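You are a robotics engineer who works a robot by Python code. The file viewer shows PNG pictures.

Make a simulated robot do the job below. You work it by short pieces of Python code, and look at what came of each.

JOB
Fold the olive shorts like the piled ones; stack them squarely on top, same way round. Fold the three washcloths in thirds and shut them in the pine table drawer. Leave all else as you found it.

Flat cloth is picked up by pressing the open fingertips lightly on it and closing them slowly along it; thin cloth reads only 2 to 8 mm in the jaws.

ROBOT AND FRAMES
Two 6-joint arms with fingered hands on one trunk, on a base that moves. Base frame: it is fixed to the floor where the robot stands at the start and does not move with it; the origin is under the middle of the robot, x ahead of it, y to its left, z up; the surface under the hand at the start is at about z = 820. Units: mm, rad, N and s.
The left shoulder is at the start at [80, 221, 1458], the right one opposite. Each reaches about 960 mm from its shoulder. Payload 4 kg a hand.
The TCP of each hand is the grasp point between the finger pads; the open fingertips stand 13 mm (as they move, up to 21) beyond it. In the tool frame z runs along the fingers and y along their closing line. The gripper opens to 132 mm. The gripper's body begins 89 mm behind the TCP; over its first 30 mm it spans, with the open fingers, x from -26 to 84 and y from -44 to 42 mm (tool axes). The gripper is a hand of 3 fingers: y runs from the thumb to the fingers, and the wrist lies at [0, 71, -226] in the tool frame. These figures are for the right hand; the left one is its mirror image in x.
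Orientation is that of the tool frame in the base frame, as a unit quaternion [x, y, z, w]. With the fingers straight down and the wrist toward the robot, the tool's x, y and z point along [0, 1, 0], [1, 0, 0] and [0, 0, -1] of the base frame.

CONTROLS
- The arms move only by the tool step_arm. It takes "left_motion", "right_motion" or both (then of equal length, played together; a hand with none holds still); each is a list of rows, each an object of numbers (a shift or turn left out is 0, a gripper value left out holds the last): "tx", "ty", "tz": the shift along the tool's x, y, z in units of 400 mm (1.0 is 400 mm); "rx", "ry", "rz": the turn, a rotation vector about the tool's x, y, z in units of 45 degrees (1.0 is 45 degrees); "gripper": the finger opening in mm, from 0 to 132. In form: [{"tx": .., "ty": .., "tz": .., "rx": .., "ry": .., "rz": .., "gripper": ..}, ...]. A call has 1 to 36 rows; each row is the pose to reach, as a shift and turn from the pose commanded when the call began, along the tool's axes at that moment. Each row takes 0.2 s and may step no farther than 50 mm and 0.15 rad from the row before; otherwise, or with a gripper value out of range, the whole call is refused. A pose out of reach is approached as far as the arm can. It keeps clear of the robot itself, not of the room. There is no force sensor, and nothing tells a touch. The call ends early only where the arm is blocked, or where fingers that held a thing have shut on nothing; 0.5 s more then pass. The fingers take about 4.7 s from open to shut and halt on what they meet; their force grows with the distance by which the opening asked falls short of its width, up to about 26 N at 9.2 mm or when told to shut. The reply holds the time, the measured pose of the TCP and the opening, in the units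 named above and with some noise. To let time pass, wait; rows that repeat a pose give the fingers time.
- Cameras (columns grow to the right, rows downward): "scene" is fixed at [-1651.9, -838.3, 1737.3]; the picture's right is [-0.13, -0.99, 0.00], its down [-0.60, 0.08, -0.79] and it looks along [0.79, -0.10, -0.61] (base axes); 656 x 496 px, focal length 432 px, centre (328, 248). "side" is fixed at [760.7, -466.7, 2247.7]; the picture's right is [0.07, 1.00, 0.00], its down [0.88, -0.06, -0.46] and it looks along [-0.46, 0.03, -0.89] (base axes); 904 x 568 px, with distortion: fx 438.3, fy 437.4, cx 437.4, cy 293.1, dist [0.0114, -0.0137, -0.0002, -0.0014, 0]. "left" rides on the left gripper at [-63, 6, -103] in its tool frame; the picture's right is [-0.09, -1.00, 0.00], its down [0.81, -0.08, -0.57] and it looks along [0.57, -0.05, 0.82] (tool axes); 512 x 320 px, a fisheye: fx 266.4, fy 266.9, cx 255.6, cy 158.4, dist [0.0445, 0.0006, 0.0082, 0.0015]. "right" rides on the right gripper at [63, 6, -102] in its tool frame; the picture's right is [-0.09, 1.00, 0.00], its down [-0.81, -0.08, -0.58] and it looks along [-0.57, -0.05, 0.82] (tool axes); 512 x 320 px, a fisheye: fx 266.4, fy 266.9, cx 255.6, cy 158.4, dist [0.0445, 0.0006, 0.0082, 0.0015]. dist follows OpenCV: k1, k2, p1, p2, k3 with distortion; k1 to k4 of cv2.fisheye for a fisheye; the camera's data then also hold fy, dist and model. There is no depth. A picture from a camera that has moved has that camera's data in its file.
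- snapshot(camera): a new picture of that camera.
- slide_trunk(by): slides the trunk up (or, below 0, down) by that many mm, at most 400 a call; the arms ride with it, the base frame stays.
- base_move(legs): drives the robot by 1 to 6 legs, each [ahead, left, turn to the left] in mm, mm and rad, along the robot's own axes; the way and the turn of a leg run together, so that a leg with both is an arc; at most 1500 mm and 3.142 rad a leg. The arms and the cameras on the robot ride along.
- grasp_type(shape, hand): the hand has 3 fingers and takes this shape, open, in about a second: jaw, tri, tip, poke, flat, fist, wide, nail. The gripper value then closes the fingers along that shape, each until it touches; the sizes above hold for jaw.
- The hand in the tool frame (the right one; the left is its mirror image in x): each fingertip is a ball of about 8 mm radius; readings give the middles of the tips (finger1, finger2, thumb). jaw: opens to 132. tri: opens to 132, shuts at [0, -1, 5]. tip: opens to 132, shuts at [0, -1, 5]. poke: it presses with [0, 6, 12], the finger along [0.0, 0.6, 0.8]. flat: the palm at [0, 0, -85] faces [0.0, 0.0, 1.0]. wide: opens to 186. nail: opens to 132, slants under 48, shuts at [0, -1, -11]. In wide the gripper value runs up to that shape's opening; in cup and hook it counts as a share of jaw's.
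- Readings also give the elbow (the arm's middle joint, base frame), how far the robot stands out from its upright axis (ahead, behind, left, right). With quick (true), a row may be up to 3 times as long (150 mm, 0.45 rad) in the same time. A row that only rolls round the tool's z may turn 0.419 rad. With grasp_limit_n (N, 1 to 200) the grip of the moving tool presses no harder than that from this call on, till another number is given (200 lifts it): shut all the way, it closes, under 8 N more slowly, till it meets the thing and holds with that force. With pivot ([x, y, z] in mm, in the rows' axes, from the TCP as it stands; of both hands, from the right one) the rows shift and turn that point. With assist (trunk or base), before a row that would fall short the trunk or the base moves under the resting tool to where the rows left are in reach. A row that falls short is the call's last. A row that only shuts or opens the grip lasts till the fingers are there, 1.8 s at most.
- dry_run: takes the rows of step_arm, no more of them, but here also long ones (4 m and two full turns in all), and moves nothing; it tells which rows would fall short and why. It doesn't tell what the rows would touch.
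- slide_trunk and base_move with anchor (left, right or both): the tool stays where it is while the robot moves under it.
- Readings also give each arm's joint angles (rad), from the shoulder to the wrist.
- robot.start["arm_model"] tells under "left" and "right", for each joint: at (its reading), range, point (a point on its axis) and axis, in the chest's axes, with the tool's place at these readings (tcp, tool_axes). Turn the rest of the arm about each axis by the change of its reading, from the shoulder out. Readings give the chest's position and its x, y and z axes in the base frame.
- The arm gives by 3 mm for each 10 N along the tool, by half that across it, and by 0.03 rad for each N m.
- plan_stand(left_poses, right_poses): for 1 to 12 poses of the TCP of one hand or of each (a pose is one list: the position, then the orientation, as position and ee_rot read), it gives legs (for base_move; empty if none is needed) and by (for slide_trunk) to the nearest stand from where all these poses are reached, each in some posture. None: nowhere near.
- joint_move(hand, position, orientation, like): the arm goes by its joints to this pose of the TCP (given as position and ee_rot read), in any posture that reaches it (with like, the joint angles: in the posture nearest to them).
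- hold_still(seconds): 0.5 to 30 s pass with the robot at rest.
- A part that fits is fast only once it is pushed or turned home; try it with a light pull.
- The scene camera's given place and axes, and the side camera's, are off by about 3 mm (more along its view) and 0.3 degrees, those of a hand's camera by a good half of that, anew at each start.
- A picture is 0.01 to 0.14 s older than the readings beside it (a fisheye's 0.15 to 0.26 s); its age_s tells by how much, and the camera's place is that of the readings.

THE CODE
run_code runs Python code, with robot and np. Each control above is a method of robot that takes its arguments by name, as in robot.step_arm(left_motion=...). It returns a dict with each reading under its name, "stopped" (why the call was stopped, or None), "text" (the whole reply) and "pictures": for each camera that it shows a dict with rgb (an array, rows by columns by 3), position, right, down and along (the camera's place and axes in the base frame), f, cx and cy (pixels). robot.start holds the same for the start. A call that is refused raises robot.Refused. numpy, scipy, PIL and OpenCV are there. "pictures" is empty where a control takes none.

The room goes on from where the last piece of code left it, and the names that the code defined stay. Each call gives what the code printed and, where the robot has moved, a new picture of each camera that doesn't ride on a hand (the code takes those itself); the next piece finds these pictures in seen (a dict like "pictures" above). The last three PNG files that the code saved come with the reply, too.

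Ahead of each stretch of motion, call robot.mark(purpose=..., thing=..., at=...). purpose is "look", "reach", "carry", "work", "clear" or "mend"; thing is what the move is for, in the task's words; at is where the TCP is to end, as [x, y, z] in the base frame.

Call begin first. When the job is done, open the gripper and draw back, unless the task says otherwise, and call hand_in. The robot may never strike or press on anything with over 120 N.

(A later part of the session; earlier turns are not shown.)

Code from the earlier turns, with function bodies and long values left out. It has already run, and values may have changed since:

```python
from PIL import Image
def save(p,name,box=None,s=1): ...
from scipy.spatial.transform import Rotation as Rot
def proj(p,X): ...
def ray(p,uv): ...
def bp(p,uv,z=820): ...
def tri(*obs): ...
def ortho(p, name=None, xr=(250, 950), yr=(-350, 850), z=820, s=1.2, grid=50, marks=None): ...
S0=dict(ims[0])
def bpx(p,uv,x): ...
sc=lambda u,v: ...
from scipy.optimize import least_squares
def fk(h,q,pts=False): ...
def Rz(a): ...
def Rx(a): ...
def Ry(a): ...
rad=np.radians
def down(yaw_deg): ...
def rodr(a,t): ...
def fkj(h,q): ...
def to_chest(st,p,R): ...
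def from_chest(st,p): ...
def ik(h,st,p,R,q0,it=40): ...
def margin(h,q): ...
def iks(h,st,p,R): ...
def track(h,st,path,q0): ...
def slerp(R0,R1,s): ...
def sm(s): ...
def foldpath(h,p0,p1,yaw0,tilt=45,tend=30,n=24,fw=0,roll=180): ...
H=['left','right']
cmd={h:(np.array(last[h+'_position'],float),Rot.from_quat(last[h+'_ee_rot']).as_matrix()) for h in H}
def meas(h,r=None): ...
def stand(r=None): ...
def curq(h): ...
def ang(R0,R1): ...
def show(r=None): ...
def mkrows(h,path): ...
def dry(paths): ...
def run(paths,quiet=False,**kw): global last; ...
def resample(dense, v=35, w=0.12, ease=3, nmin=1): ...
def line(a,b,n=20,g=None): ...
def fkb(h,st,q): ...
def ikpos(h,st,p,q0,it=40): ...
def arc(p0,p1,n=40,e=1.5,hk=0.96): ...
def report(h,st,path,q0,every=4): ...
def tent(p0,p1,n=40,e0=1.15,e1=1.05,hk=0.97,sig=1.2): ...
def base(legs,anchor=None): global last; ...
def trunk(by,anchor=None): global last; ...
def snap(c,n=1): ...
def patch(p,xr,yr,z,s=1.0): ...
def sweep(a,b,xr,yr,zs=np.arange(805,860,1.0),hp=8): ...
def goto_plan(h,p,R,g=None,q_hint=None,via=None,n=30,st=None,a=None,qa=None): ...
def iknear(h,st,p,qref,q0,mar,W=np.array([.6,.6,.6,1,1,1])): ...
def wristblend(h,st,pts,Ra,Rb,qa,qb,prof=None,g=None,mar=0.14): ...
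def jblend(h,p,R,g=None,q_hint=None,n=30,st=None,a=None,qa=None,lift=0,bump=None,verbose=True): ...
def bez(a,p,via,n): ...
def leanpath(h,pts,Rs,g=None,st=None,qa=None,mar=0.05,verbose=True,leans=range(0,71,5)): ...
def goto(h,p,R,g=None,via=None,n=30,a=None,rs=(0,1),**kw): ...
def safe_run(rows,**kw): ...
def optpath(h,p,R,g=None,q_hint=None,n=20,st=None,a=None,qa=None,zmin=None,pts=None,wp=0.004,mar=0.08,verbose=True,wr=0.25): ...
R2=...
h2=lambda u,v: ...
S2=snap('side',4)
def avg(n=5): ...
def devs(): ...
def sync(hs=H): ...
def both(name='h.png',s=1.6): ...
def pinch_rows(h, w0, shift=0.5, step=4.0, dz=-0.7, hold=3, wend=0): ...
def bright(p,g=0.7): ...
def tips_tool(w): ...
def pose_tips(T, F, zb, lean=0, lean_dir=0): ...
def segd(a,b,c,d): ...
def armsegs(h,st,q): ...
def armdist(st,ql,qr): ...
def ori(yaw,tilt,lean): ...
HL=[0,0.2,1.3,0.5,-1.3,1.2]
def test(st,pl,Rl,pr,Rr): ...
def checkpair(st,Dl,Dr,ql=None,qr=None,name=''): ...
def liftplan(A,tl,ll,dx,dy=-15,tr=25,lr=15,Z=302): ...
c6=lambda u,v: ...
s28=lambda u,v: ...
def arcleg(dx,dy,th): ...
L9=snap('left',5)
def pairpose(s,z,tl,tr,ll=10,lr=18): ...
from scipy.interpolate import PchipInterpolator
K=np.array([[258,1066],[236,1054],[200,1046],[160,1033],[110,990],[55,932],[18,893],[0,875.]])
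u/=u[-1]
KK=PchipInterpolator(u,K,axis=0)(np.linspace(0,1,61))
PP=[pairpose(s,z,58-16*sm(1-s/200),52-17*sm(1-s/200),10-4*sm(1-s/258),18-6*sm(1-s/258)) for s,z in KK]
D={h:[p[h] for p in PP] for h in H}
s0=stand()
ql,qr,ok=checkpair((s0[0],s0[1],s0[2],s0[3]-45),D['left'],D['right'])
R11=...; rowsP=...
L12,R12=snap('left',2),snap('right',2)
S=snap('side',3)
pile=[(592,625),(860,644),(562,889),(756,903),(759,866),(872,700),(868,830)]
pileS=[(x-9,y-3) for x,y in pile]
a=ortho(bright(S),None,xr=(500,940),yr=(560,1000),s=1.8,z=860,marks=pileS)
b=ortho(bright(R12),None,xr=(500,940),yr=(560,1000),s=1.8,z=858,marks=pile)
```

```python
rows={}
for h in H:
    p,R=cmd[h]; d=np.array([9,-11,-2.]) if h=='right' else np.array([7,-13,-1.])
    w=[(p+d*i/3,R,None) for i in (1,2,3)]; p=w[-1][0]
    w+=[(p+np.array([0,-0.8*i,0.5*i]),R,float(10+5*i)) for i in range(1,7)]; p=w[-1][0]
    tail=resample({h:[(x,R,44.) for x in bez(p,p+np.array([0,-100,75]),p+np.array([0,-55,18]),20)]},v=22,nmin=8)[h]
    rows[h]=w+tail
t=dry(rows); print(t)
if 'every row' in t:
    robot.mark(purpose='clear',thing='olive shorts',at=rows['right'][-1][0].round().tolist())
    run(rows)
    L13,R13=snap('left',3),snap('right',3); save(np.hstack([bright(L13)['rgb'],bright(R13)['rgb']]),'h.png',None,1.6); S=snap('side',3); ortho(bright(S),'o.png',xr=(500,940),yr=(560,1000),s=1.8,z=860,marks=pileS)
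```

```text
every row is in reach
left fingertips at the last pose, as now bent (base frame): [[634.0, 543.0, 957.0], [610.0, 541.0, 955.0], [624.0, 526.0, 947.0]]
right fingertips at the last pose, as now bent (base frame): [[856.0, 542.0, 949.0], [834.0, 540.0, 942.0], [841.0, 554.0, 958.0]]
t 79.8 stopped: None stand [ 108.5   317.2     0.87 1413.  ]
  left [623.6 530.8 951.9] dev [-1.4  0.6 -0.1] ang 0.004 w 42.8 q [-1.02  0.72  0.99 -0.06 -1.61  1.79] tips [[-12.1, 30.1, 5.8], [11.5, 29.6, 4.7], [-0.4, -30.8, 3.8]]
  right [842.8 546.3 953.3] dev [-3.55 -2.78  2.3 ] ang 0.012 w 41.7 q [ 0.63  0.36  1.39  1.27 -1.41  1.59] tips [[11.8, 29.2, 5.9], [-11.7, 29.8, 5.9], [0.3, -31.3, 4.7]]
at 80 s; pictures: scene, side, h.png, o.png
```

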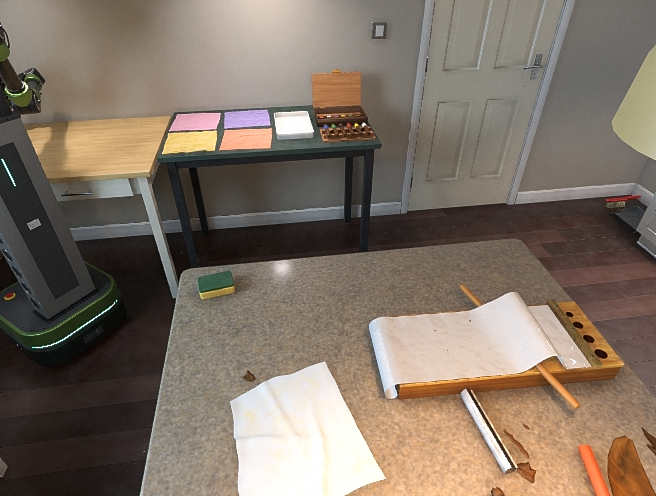

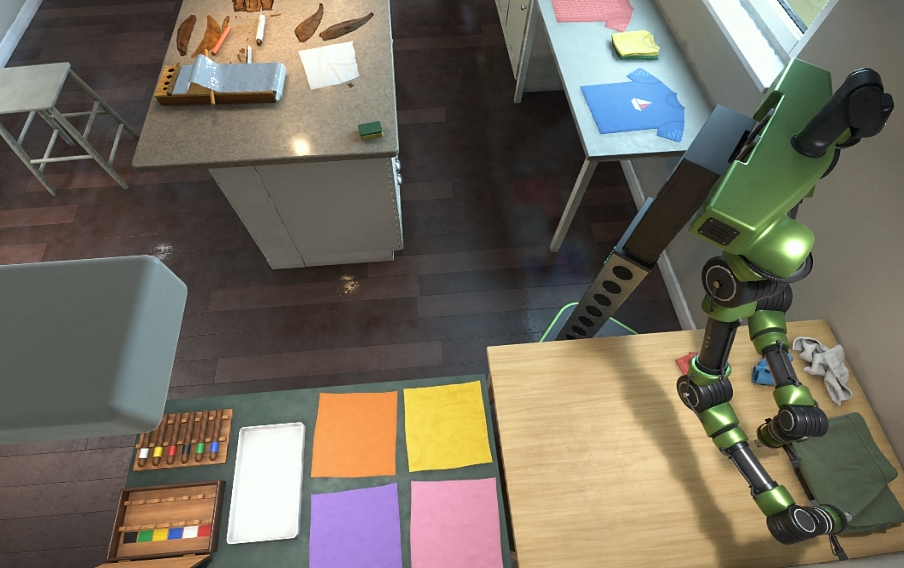

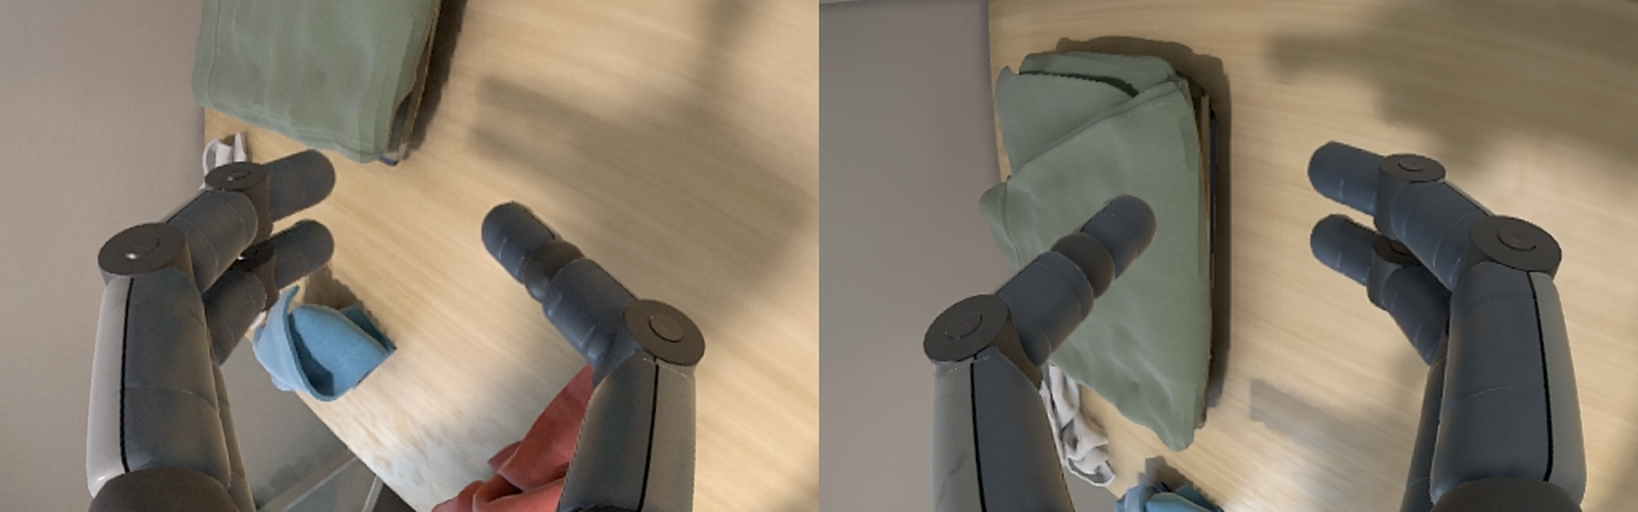

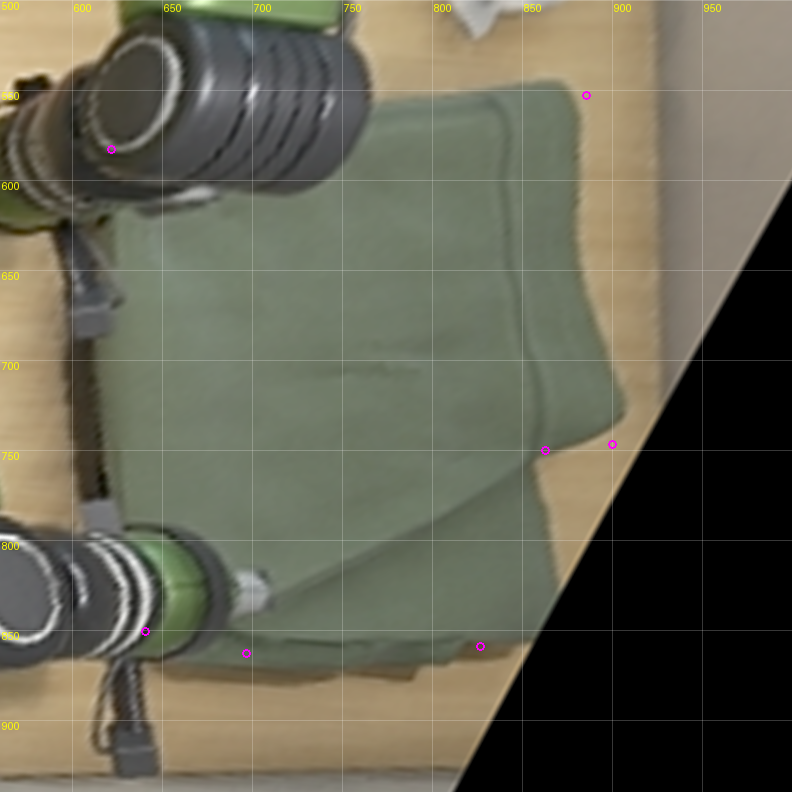

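```python
save(bright(R13,0.8),'r.png',(60,0,300,300),3.5)
C2=snap('scene',8); save(C2,'c.png',(45,165,165,215),10)
save(np.hstack([bright(L13,0.8)['rgb'][140:320,130:400]]),'l.png',None,4.5)
```

```text
at 80 s; pictures: r.png, c.png, l.png
```

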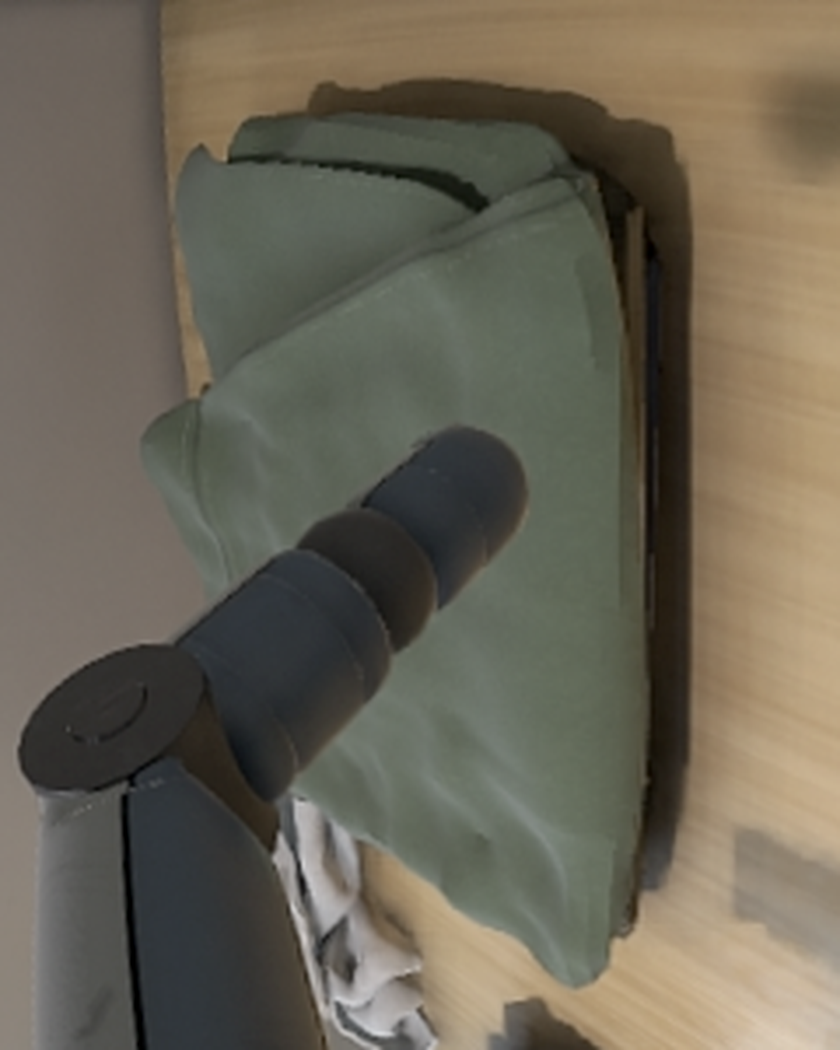

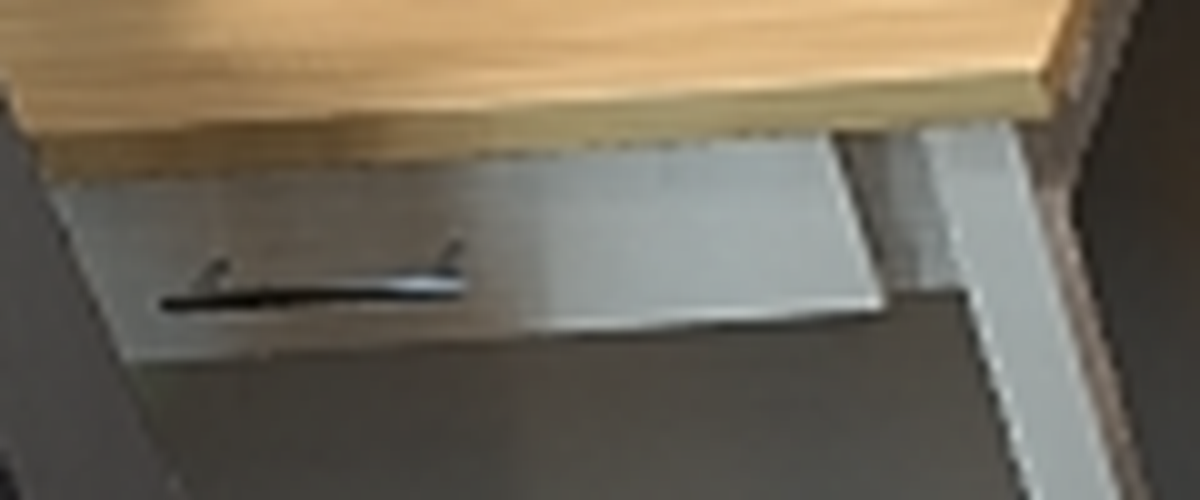

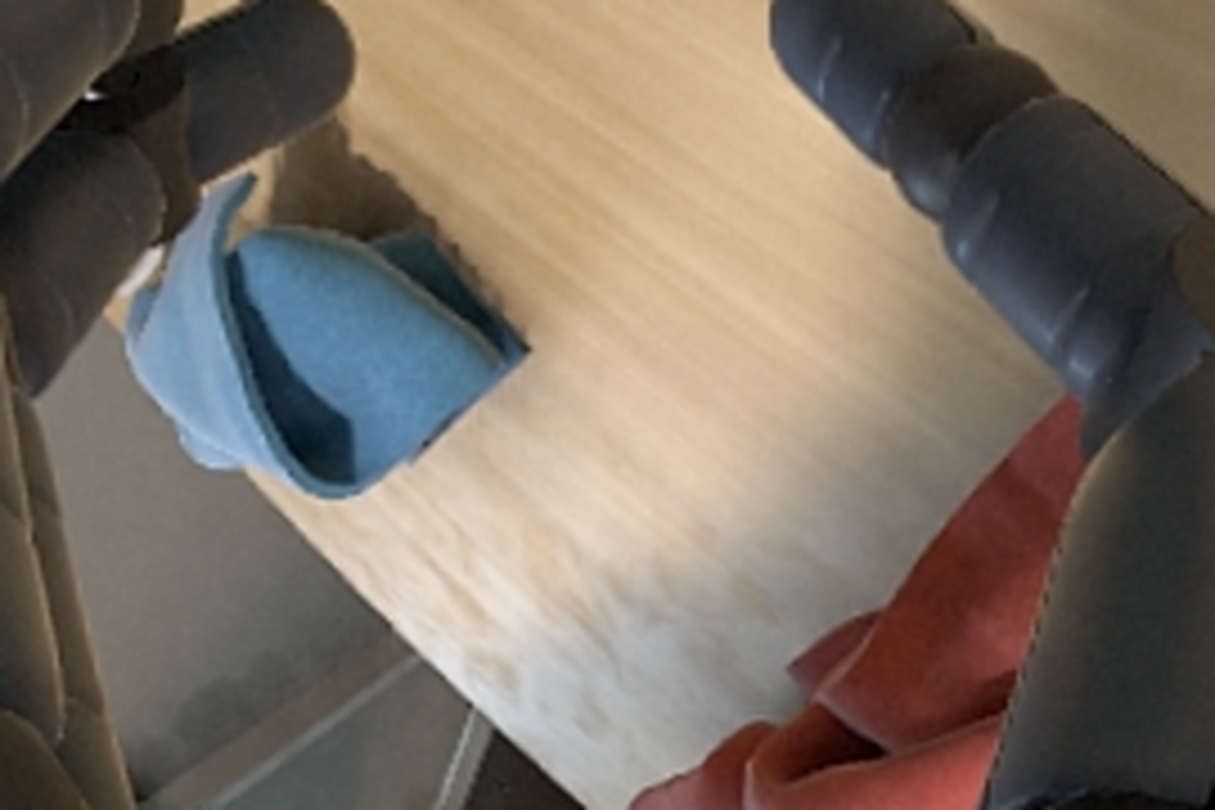

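```python
c10=lambda u,v:(45+u/10-.45,165+v/10-.45)
for n,uv in dict(postL=(222,265),postR=(458,245),frontBR=(885,308),frontTR=(828,135),topedge=(1042,70),topbot=(1052,115),apronB=(960,290)).items():
    print(n,[bpx(C2,c10(*uv),x).round() for x in (236,250,262)])
for n,uv in dict(barL=(163,304),barR=(465,288),joinL=(205,297),joinR=(437,283)).items():
    print(n,[bpx(C2,c10(*uv),x).round() for x in (200,215,230)])
# table front edge from hand views
for p,uvs in [(L13,[(130+250/4.5,140+480/4.5),(130+570/4.5,140+795/4.5)]),(L9,[(270/1.6,370/1.6),(440/1.6,500/1.6),(143/1.6,245/1.6)]),(R2,[(50,19),(90,3)])]:
    print([bp(p,uv,820).round() for uv in uvs])
```

```text
postL [array([236., 129., 733.]), array([250., 136., 725.]), array([262., 142., 719.])]
postR [array([236.,  24., 735.]), array([250.,  30., 728.]), array([262.,  36., 722.])]
frontBR [array([ 236., -154.,  688.]), array([ 250., -149.,  680.]), array([ 262., -145.,  673.])]
frontTR [array([ 236., -153.,  780.]), array([ 250., -148.,  773.]), array([ 262., -144.,  767.])]
topedge [array([ 236., -255.,  806.]), array([ 250., -251.,  800.]), array([ 262., -247.,  794.])]
topbot [array([ 236., -254.,  783.]), array([ 250., -250.,  776.]), array([ 262., -246.,  770.])]
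apronB [array([ 236., -191.,  695.]), array([ 250., -186.,  687.]), array([ 262., -182.,  681.])]
barL [array([200., 142., 734.]), array([215., 150., 726.]), array([230., 158., 718.])]
barR [array([200.,  11., 732.]), array([215.,  18., 724.]), array([230.,  25., 716.])]
joinL [array([200., 123., 736.]), array([215., 131., 728.]), array([230., 139., 720.])]
joinR [array([200.,  23., 736.]), array([215.,  30., 728.]), array([230.,  36., 720.])]
[array([220., 729., 820.]), array([223., 527., 820.])]
[array([223., 742., 820.]), array([225., 503., 820.]), array([226., 961., 820.])]
[array([ 236., -257.,  820.]), array([ 234., -219.,  820.])]
at 80 s; pictures: none, as the robot has not moved
```

```python
S=snap('side',2)
print('rear table leg',bp(S,(553,250),0),bp(S2,(645,243),0),'top corner',bp(S,(587,157),760),bp(S,(587,157),850),'island',bp(S,(398,152),900),bp(S,(401,250),100))
def Rh(dn,yaw=0): return Rz(rad(yaw))@Ry(-rad(90-dn))@down(0)
for st in [(-200,300,0,1413),(-230,300,0,1413),(-200,330,0,1413)]:
  for dn in (15,30):
    s=str(st)+str(dn)
    for x in (150,225,50,-110):
        q,e=ik('right',st,[x,83,741],Rh(dn),[0,-0.3,1.3,0,-1,0],80); s+=' | %d e%.2f m%.2f'%(x,e,margin('right',q).min())+str(q)
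    print(s)
```

```text
rear table leg [-666.    338.11    0.  ] [-678.21  913.29    0.  ] top corner [-675.39  317.67  760.  ] [-588.51  270.22  850.  ] island [-621.28 -537.36  900.  ] [-662.61 -582.8   100.  ]
(-200, 300, 0, 1413)15 | 150 e0.00 m0.50[-0.06 -0.65  1.63 -0.1  -0.38  0.14] | 225 e0.00 m0.66[-0.03 -0.49  1.57 -0.04 -0.47  0.06] | 50 e0.00 m0.31[ 0.11 -0.84  1.65  0.31 -0.21 -0.39] | -110 e0.00 m0.09[ 0.02 -1.06  1.5  -0.08  0.16  0.06]
(-200, 300, 0, 1413)30 | 150 e0.00 m0.51[-0.04 -0.64  1.8  -0.02 -0.81  0.05] | 225 e0.00 m0.69[-0.02 -0.46  1.71 -0.01 -0.91  0.03] | 50 e0.00 m0.30[-0.64 -0.85  1.84 -0.31 -0.73  0.84] | -110 e0.00 m0.02[ 0.03 -1.13  1.75  0.03 -0.28 -0.06]
(-230, 300, 0, 1413)15 | 150 e0.00 m0.56[-0.04 -0.59  1.61 -0.06 -0.42  0.09] | 225 e0.00 m0.73[-0.02 -0.42  1.53 -0.03 -0.5   0.05] | 50 e0.00 m0.36[ 0.69 -0.79  1.65  0.83 -0.51 -1.35] | -110 e0.00 m0.12[ 0.03 -1.03  1.55 -0.16  0.09  0.14]
(-230, 300, 0, 1413)30 | 150 e0.00 m0.58[-0.03 -0.57  1.77 -0.01 -0.86  0.04] | 225 e0.00 m0.76[-0.02 -0.39  1.67 -0.01 -0.93  0.02] | 50 e0.00 m0.36[-0.11 -0.79  1.84 -0.06 -0.7   0.15] | -110 e0.00 m0.06[ 0.03 -1.09  1.78  0.03 -0.35 -0.06]
(-200, 330, 0, 1413)15 | 150 e0.00 m0.51[ 0.38 -0.64  1.63  0.49 -0.46 -0.76] | 225 e0.00 m0.67[ 0.18 -0.49  1.57  0.22 -0.49 -0.34] | 50 e0.00 m0.29[-0.64 -0.86  1.64 -0.92 -0.44  1.42] | -110 e0.00 m0.09[-0.13 -1.06  1.5  -2.7  -0.18  2.82]
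(-200, 330, 0, 1413)30 | 150 e0.00 m0.52[ 0.24 -0.63  1.79  0.11 -0.83 -0.3 ] | 225 e0.00 m0.70[ 0.14 -0.46  1.71  0.06 -0.91 -0.17] | 50 e0.00 m0.34[ 1.37 -0.81  1.84  0.41 -0.99 -1.59] | -110 e0.00 m0.02[-0.16 -1.13  1.75 -0.2  -0.28  0.35]
at 80 s; pictures: none, as the robot has not moved
```

```python
for st in [(-290,440,0,1413),(-290,470,0,1413),(-260,480,0,1413),(-290,110,0,1413)]:
  for dn in (22,32):
    path=[(np.array([x,83,741.]),Rh(dn)) for x in np.linspace(225,-110,30)]
    q0,e=ik('right',st,*path[0],[-0.3,-0.3,1.5,-0.3,-0.9,0.5],80)
    qs,es=track('right',st,path,q0); ps=fkb('right',st,qs[-1])[2]
    print(st,dn,q0,qs[-1],'err',es.max().round(3),'first bad x',[round(path[i][0][0]) for i in range(30) if es[i]>0.005][:1],'elbow',ps[2].round(),'step',np.abs(np.diff(qs,axis=0)).max().round(2))
```

```text
(-290, 440, 0, 1413) 22 [ 0.5  -0.18  1.43  0.31 -0.84 -0.66] [ 1.87 -0.48  1.65  0.39 -1.48 -2.3 ] err 0.376 first bad x [-75] elbow [-168.  353. 1064.] step 0.09
(-290, 440, 0, 1413) 32 [ 0.46 -0.15  1.49  0.15 -1.07 -0.51] [ 1.87 -0.55  1.78  0.29 -1.37 -2.06] err 0.136 first bad x [-98] elbow [-162.  374. 1074.] step 0.08
(-290, 470, 0, 1413) 22 [ 0.59 -0.14  1.39  0.35 -0.87 -0.76] [ 1.87 -0.42  1.62  0.42 -1.46 -2.18] err 0.249 first bad x [-75] elbow [-174.  362. 1056.] step 0.07
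(-290, 470, 0, 1413) 32 [ 0.54 -0.11  1.45  0.18 -1.08 -0.6 ] [ 1.87 -0.48  1.74  0.3  -1.38 -1.99] err 0.053 first bad x [-110] elbow [-169.  382. 1063.] step 0.07
(-260, 480, 0, 1413) 22 [ 0.68 -0.19  1.44  0.38 -0.9  -0.87] [ 1.87 -0.37  1.58  0.38 -1.52 -2.29] err 0.396 first bad x [-52] elbow [-150.  355. 1050.] step 0.07
(-260, 480, 0, 1413) 32 [ 0.62 -0.16  1.5   0.2  -1.1  -0.69] [ 1.87 -0.43  1.72  0.28 -1.44 -2.11] err 0.217 first bad x [-87] elbow [-143.  376. 1057.] step 0.07
(-290, 110, 0, 1413) 22 [-0.67 -0.1   1.35 -0.38 -0.89  0.85] [-1.87 -0.36  1.57 -0.44 -1.45  2.11] err 0.166 first bad x [-87] elbow [-181. -203. 1049.] step 0.06
(-290, 110, 0, 1413) 32 [-0.61 -0.07  1.41 -0.2  -1.09  0.68] [-1.86 -0.41  1.7  -0.3  -1.39  1.93] err 0.001 first bad x [] elbow [-176. -222. 1055.] step 0.06
at 80 s; pictures: none, as the robot has not moved
```

```python
def drive_to(x,y,th=0.,anchor=None):
    s=stand(); d=Rz(-s[2])@np.array([x-s[0],y-s[1],0]); base([arcleg(d[0],d[1],th-s[2])],anchor=anchor)
robot.mark(purpose='reach',thing='pine table drawer',at=[222,83,741])
drive_to(-285,110,0.)
S3=snap('side',6); ortho(bright(S3,0.85),'o.png',xr=(200,960),yr=(330,1000),s=1.8,z=845)
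L14,R14=both()
```

```text
t 83.4 stopped: None stand [-283.8  111.3   -0.  1413. ]
  left [ 212.2 -144.8  951.8] dev [0. 0. 0.] ang 0.0 w 42.8 q [-1.02  0.72  0.98 -0.06 -1.61  1.79] tips [[-12.1, 30.1, 5.8], [11.5, 29.6, 4.7], [-0.4, -30.8, 3.8]]
  right [ 365.8 -302.   953.7] dev [0. 0. 0.] ang 0.0 w 41.7 q [ 0.63  0.36  1.39  1.27 -1.41  1.58] tips [[11.7, 30.2, 6.6], [-11.7, 29.8, 5.9], [0.3, -31.3, 4.7]]
at 83 s; pictures: scene, side, o.png, h.png
```

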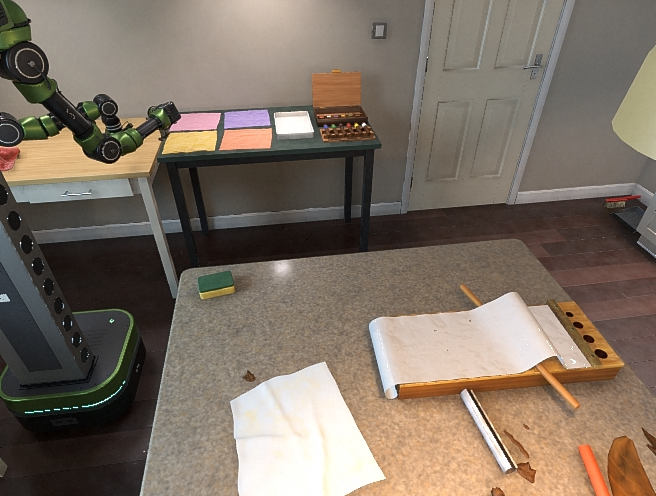

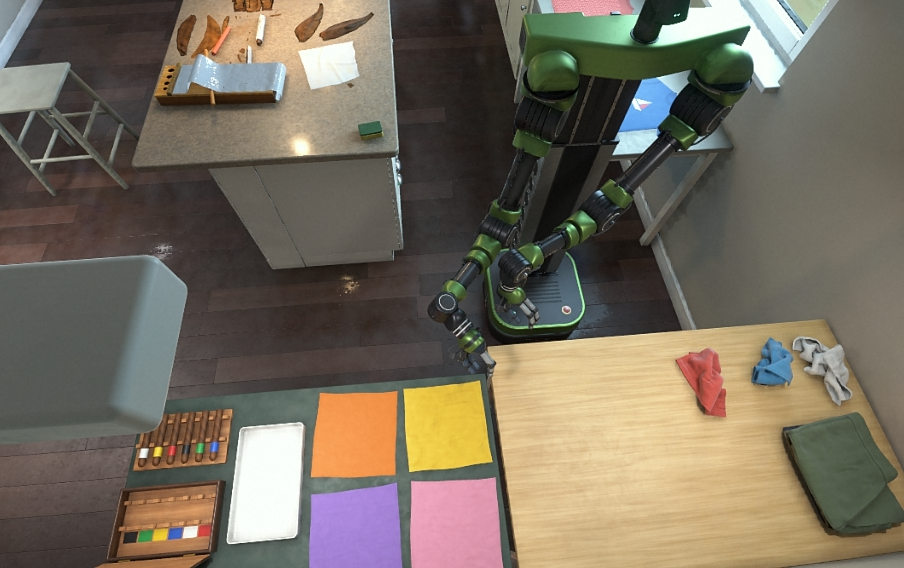

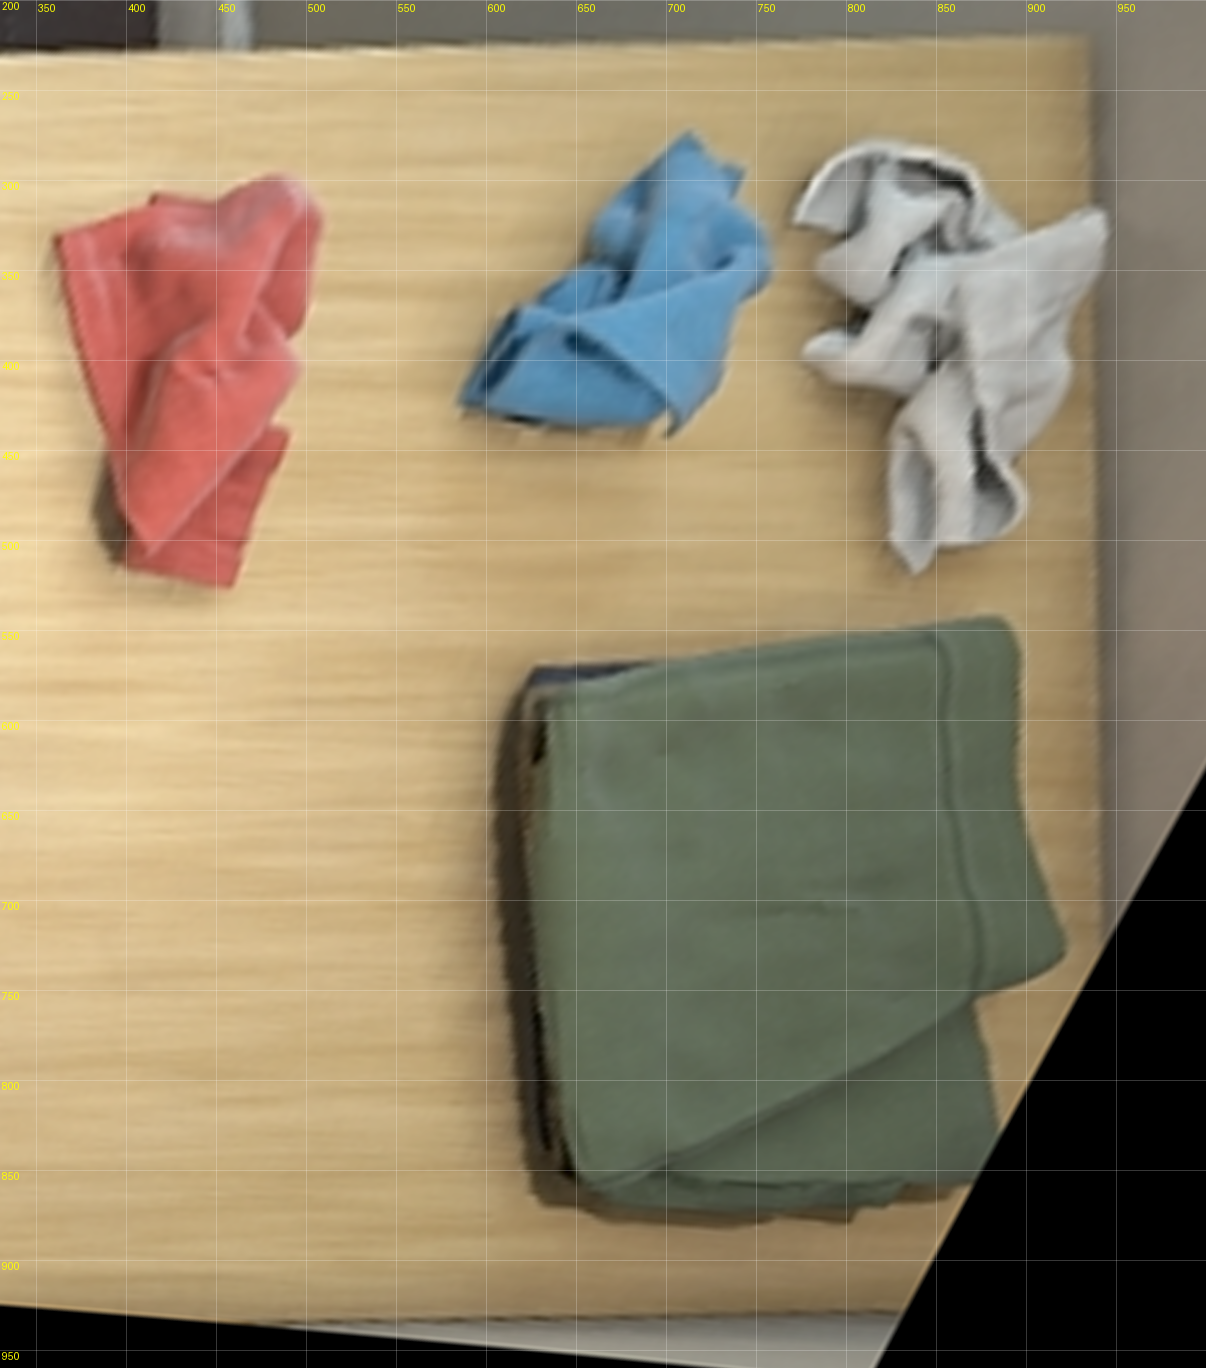

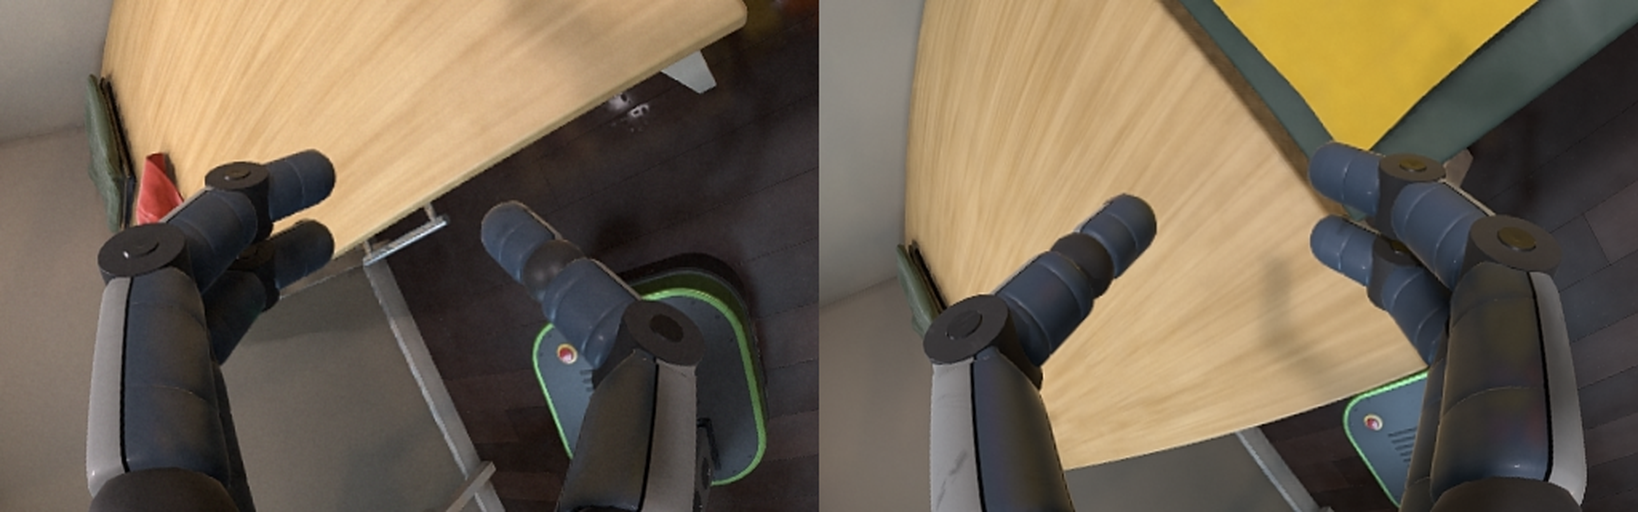

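```python
def fixcam(p,rv,dt=np.zeros(3)):
    q=dict(p); R=Rot.from_rotvec(rv).as_matrix()
    for k in ('right','down','along'): q[k]=R@np.array(p[k])
    q['position']=p['position']+dt; return q
# side: where the uncorrected ortho pictures showed them (x,y,z used) -> true place
pairs=[((233,-262,820),(236,-256,820)),((281,-160,826),(285,-158,826)),((566,-146,826),(572,-143,825)),((632,-142,826),(640,-139,825)),((589,45,826),(596,50,826)),((575,275,826),(583.5,277,826)),((772,348,826),(779,346,830)),((376,332,826),(387,328,828)),((849,638,845),(860,644,845)),((741,902,845),(756,903,845)),((582,622,845),(592,625,845))]
uvs=np.array([proj(S0,a)[0] for a,b in pairs]); Xs=np.array([b for a,b in pairs],float)
r=least_squares(lambda x:np.r_[(proj(fixcam(S0,x[:3],x[3:]),Xs)-uvs).ravel(),x[3:]/4],np.zeros(6),x_scale=[.01]*3+[3]*3); SFIX=r.x; print(SFIX*1000,r.fun.round(1))
pc=[(c10(1042,70),(236,-256,820)),(sc(778,398),(285,-158,825)),(sc(833,257),(572,-143,826)),(sc(847,226),(640,-139,824))]
r=least_squares(lambda x:np.r_[(proj(fixcam(C2,x),[b for a,b in pc])-[a for a,b in pc]).ravel(),x*100],np.zeros(3),x_scale=[.01]*3); CFIX=r.x; print(CFIX*1000,r.fun.round(1))
def side(n=4): return fixcam(snap('side',n),SFIX[:3],SFIX[3:])
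def scene(n=4): return fixcam(snap('scene',n),CFIX)
Cc=fixcam(C2,CFIX); L14=snap('left',5); save(L14,'l.png',(200,110,300,180),10)
l16=lambda u,v:(u/1.6-.19,v/1.6-.19)
print(tri((Cc,c10(465,288)),(L14,l16(447,220))),tri((Cc,c10(163,304)),(L14,l16(365,262))))
```

```text
[   0.76   -3.3    -6.39 -753.55 -186.91  922.4 ] [ 0.4 -0.7 -0.6 -0.5  0.2  0.1  0.4  0.7  0.9 -0.1 -0.2 -0.  -0.7 -0.8 -1.7  0.6  1.3 -0.2 -0.2  0.9 -0.1 -0.2 -0.2 -0.   0.2]
[ 1.25 -5.05  0.14] [ 0.1 -0.2 -0.4  0.9  0.3 -0.6  0.  -0.2  0.1 -0.5  0. ]
(array([222.56,  20.83, 733.13]), [0.2475022609328089, 0.24750226093284605]) (array([221.68, 152.41, 735.75]), [0.24484658228154105, 0.2448465822814356])
at 83 s; pictures: l.png
```

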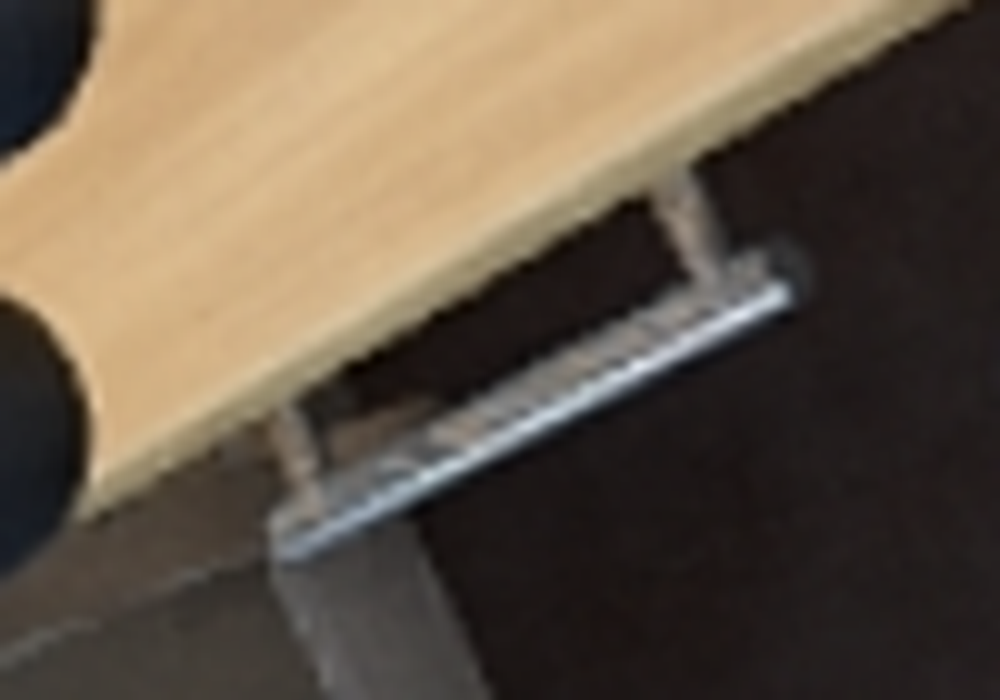

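```python
camR=dict(R2); camR.update(position=np.array([63,6,-102.]),right=np.array([-0.09,1,0]),down=np.array([-0.81,-0.08,-0.58]),along=np.array([-0.57,-0.05,0.82]))
for n,uv,x in [('f tip',(645,210),12),('f dist',(742,204),22),('f mid',(873,300),24),('t tip',(385,278),0),('t dist',(325,322),0),('t mid',(176,408),12)]:
    print(n,bpx(camR,h2(*uv),x).round())
for n,uv,x in [('shut f dist',(1330-819,168),22),('shut f mid',(1445-819,234),24),('shut t dist',(1160-819,262),0),('shut t mid',(1022-819,308),12)]:
    print(n,bpx(camR,l16(*uv),x).round())
Cc=scene(6); save(Cc,'c.png',(0,150,170,215),8)
print([bpx(Cc,uv,257).round() for uv in [(133.2,195.4),(127.4,178)]])
```

```text
f tip [12. 33. 11.]
f dist [ 22.  47. -11.]
f mid [ 24.  53. -48.]
t tip [  0. -31.  10.]
t dist [  0. -42.  -8.]
t mid [ 12. -54. -48.]
shut f dist [ 22.  26. -11.]
shut f mid [ 24.  40. -45.]
shut t dist [  0. -17. -13.]
shut t mid [ 12. -41. -42.]
[array([ 257., -148.,  689.]), array([ 257., -146.,  783.])]
at 83 s; pictures: c.png
```

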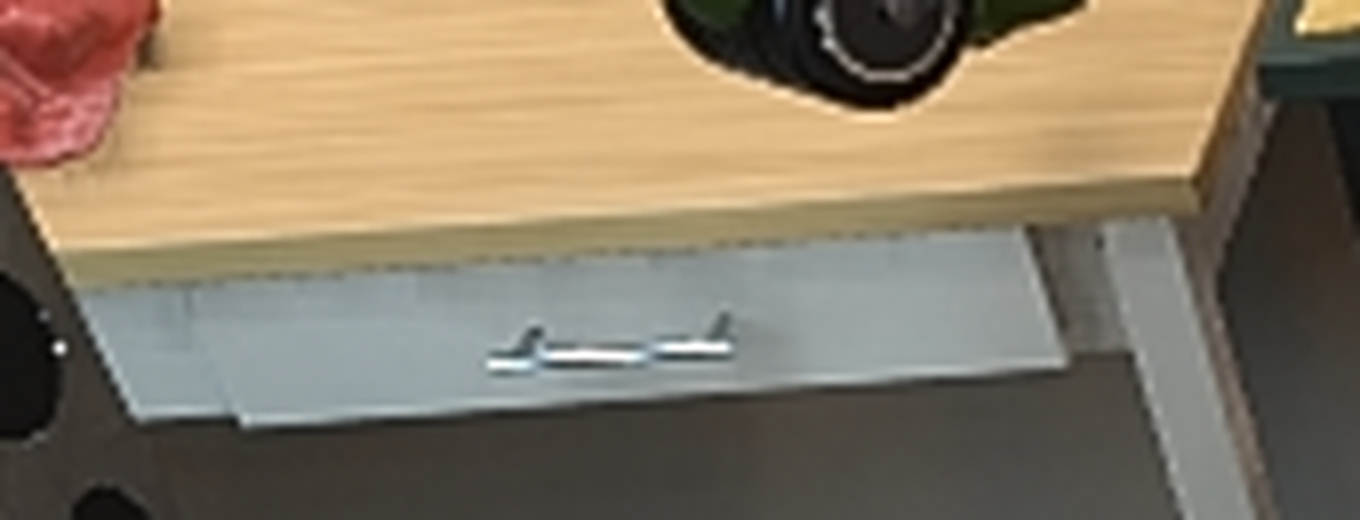

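```python
bar=np.array([222,86,734.]); RB=Rh(20,0.8); gB=bar+7*RB[:,2]; preB=gB-np.array([62,0,-10])
n=20
dR=optpath('right',preB,RB,g=36.,q_hint=[-0.6,-0.1,1.4,-0.3,-0.9,0.7],n=n,pts=bez(cmd['right'][0],preB,[[200,-200,990],[110,40,850]],n),wp=0.02,zmin=735); ok=optpath.ok
dL=optpath('left',[370,430,935],ori(90,0,35),g=110.,q_hint=HL,n=n,pts=bez(cmd['left'][0],[370,430,935],[290,200,1000],n),wp=0.01,zmin=930); ok&=optpath.ok
# let the left lead
dL=[dL[min(2*n,int(round(2*n*np.sin(i/(2*n)*np.pi/2))))] for i in range(2*n+1)]
checkpair(stand(),dL,dR)
for w in dR[::4]: print(w[0].round(),w[1][:,2])
rows=resample({'left':dL,'right':dR},v=45,w=0.13); print(len(rows['left']))
if ok and safe_run(rows):
    L15=snap('left',4); R15=snap('right',3); save(bright(L15,0.85),'l.png',None,2.6); save(bright(R15),'r.png',None,2)
```

```text
right goal err 0.000 path err 0.000 q [-0.83 -0.22  1.45 -0.48 -0.91  1.05] margins [1.04 0.82 0.44 1.59 0.54 1.42] min z 742 dev 20
left goal err 0.001 path err 0.000 q [ 0.37  0.26  1.6   0.86 -1.58  1.11] margins [0.85 1.41 0.94 2.   0.08 1.21] min z 935 dev 33
 errL 0.000 errR 0.000 marL [0.85 1.41 0.94 2.   0.08 1.21] marR [1.04 0.82 0.44 1.59 0.54 1.42] dist 133
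[ 366. -302.  954.] [ 0.53  0.28 -0.8 ]
[ 331. -266.  949.] [ 0.51  0.14 -0.85]
[ 292. -225.  944.] [ 0.49  0.01 -0.87]
[ 253. -179.  934.] [ 0.48 -0.1  -0.87]
[ 219. -131.  917.] [ 0.48 -0.18 -0.86]
[192. -84. 894.] [ 0.51 -0.24 -0.83]
[173. -41. 866.] [ 0.58 -0.27 -0.77]
[163.  -2. 835.] [ 0.68 -0.26 -0.69]
[161.  31. 803.] [ 0.79 -0.22 -0.58]
[165.  59. 772.] [ 0.88 -0.13 -0.45]
[167.  86. 742.] [ 0.94  0.01 -0.34]
25
t 89.8 stopped: None stand [-283.8  111.3   -0.  1413. ]
  left [370.7 430.1 935. ] dev [0.7 0.1 0. ] ang 0.003 w 110.9 q [ 0.37  0.26  1.6   0.86 -1.57  1.11] tips [[-11.8, 62.8, 5.0], [12.6, 62.1, 6.7], [-0.6, -63.9, 4.1]]
  right [166.7  85.8 741.3] dev [ 0.12 -0.29 -0.31] ang 0.004 w 34.7 q [-0.81 -0.22  1.44 -0.48 -0.9   1.03] tips [[11.7, 25.6, 5.8], [-12.5, 25.4, 5.6], [-0.2, -26.2, 4.0]]
at 90 s; pictures: scene, side, l.png, r.png
```

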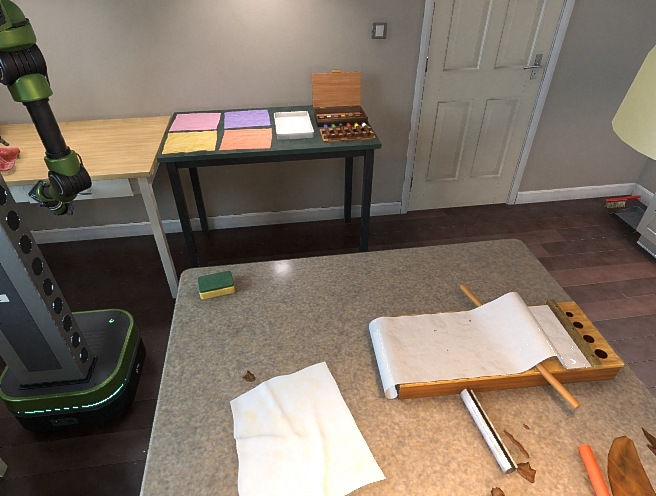

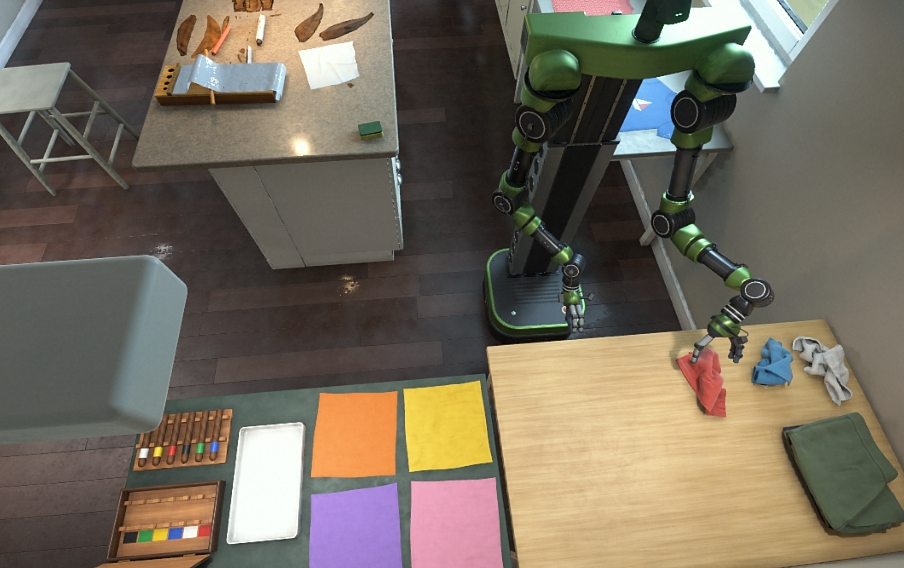

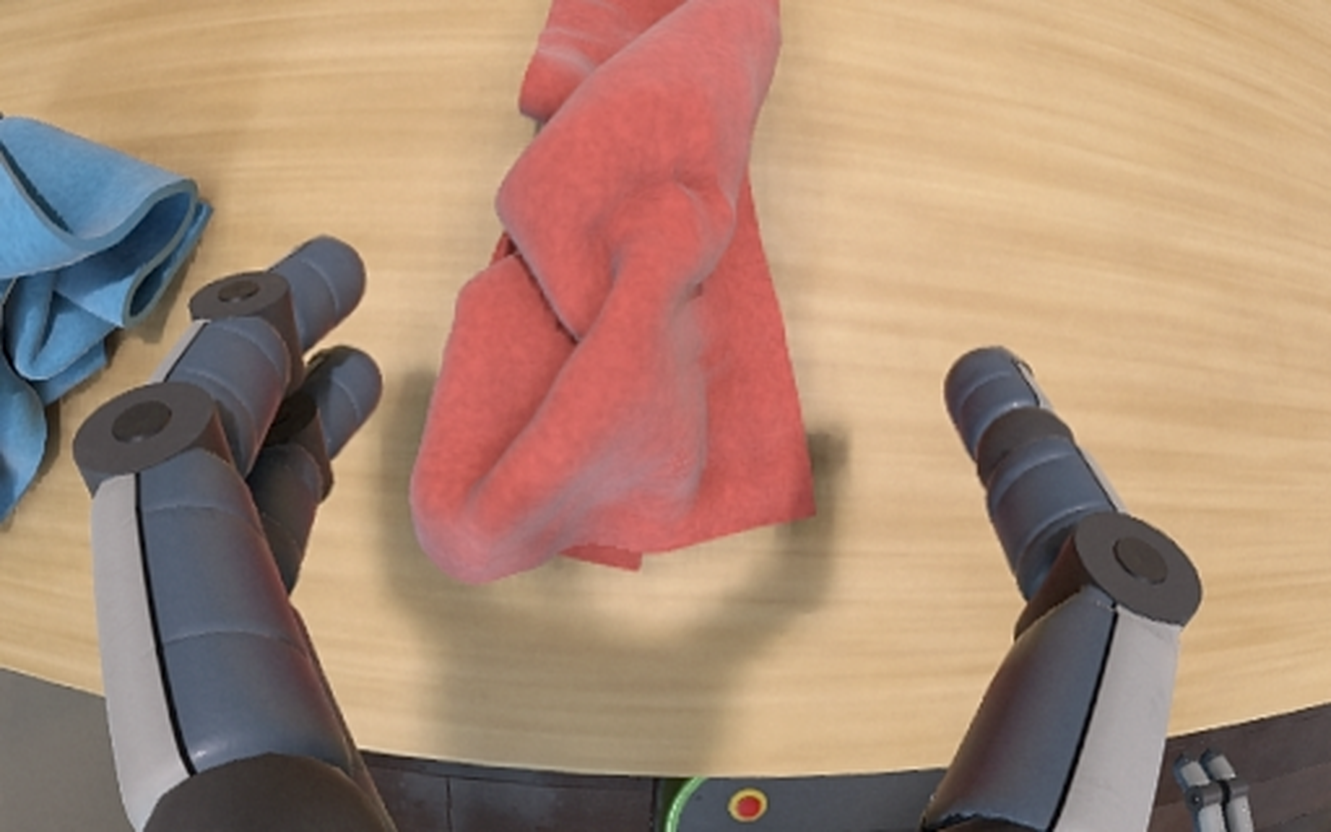

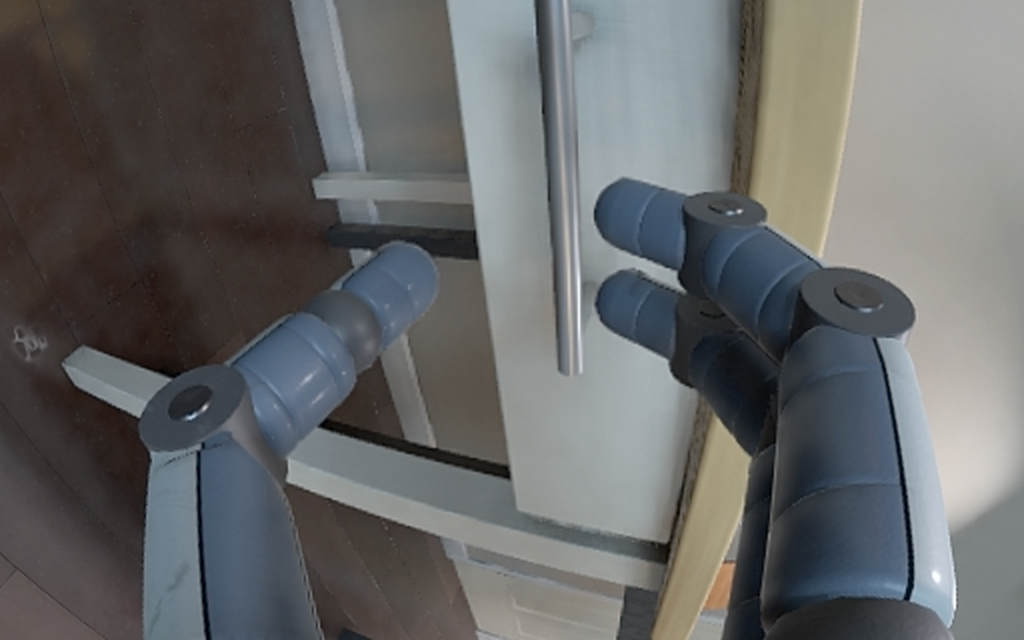

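```python
print('bar end',tri((R15,h2(570,373)),(L14,(200+790/10-.45,110+270/10-.45))), tri((R15,h2(570,373)),(Cc,c10(465,288))))
print([bpx(R15,h2(*uv),222).round(1) for uv in [(570,373),(562,200),(553,10)]])
print('front corners',tri((R15,h2(517,511)),(Cc,(1067/8-.44,150+365/8-.44))))
print('front top',bpx(R15,h2(671,543),257),bpx(R15,h2(735,100),257),'post base',bpx(R15,h2(581,25),257),bpx(R15,h2(590,300),257))
print('table lower edge',bpx(R15,h2(757,100),231),'upper',bpx(R15,h2(850,100),231))
```

```text
bar end (array([222.81,  14.54, 739.72]), [1.112238928777789, 1.1122389287777572]) (array([216.24,  18.09, 738.85]), [1.9539751246870598, 1.9539751246866974])
[array([222. ,  14. , 739.2]), array([222. ,  84.5, 738.4]), array([222. , 142.2, 738.8])]
front corners (array([ 258.05, -146.51,  690.7 ]), [0.621133004748912, 0.6211330047490762])
front top [ 257.   -142.68  792.59] [257.   111.66 790.08] post base [257.   135.42 738.11] [257.    25.31 738.81]
table lower edge [231.   117.3  795.31] upper [231.   120.29 822.06]
at 90 s; pictures: none, as the robot has not moved
```

```python
sync(['right'])
bar=np.array([222,82,738.5]); RB=Rh(15,0.8); gB=bar+6*RB[:,2]
rows=resample({'right':line(cmd['right'],(gB,RB),g=32.)},v=16,w=0.05)['right']
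rows+=[(gB,RB,0.)]*2
if safe_run({'right':rows}):
    R15=snap('right',2); save(bright(R15),'r.png',None,1.6)
    robot.mark(purpose='work',thing='pine table drawer',at=[-100,78,736])
    dpull=-np.array([np.cos(rad(0.8)),np.sin(rad(0.8)),0])
    run({'right':[(gB+dpull*d,RB,None) for d in (3,8,15,24,36,48,60)]})
    R16=snap('right',2); save(bright(R16),'r2.png',None,1.6)
```

```text
t 93.3 stopped: None stand [-283.7  111.3   -0.  1412.8]
  left [371.9 430.3 934.2] dev [ 1.9  0.3 -0.8] ang 0.003 w 110.9 q [ 0.37  0.26  1.6   0.86 -1.57  1.11] tips [[-11.8, 62.8, 5.0], [12.6, 62.1, 6.7], [-0.6, -63.9, 4.1]]
  right [230.   81.7 733.9] dev [ 2.21 -0.38 -3.05] ang 0.006 w 0.0 q [-0.68 -0.1   1.25 -0.56 -0.73  1.01] tips [[12.1, 3.3, 3.2], [-12.6, 2.1, 3.2], [-0.1, -2.9, 2.7]]
t 95.3 stopped: None stand [-283.8  111.3   -0.  1413. ]
  left [371.2 430.1 934.6] dev [ 1.2  0.1 -0.4] ang 0.003 w 110.9 q [ 0.37  0.26  1.6   0.86 -1.57  1.11] tips [[-11.8, 62.8, 5.0], [12.6, 62.1, 6.7], [-0.6, -63.9, 4.1]]
  right [171.3  80.7 733.9] dev [ 3.5  -0.54 -3.05] ang 0.006 w 0.0 q [-0.83 -0.21  1.35 -0.62 -0.8   1.18] tips [[12.8, 1.9, 3.2], [-12.6, 2.1, 3.2], [-0.1, -2.9, 2.7]]
at 95 s; pictures: scene, side, r.png, r2.png
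```

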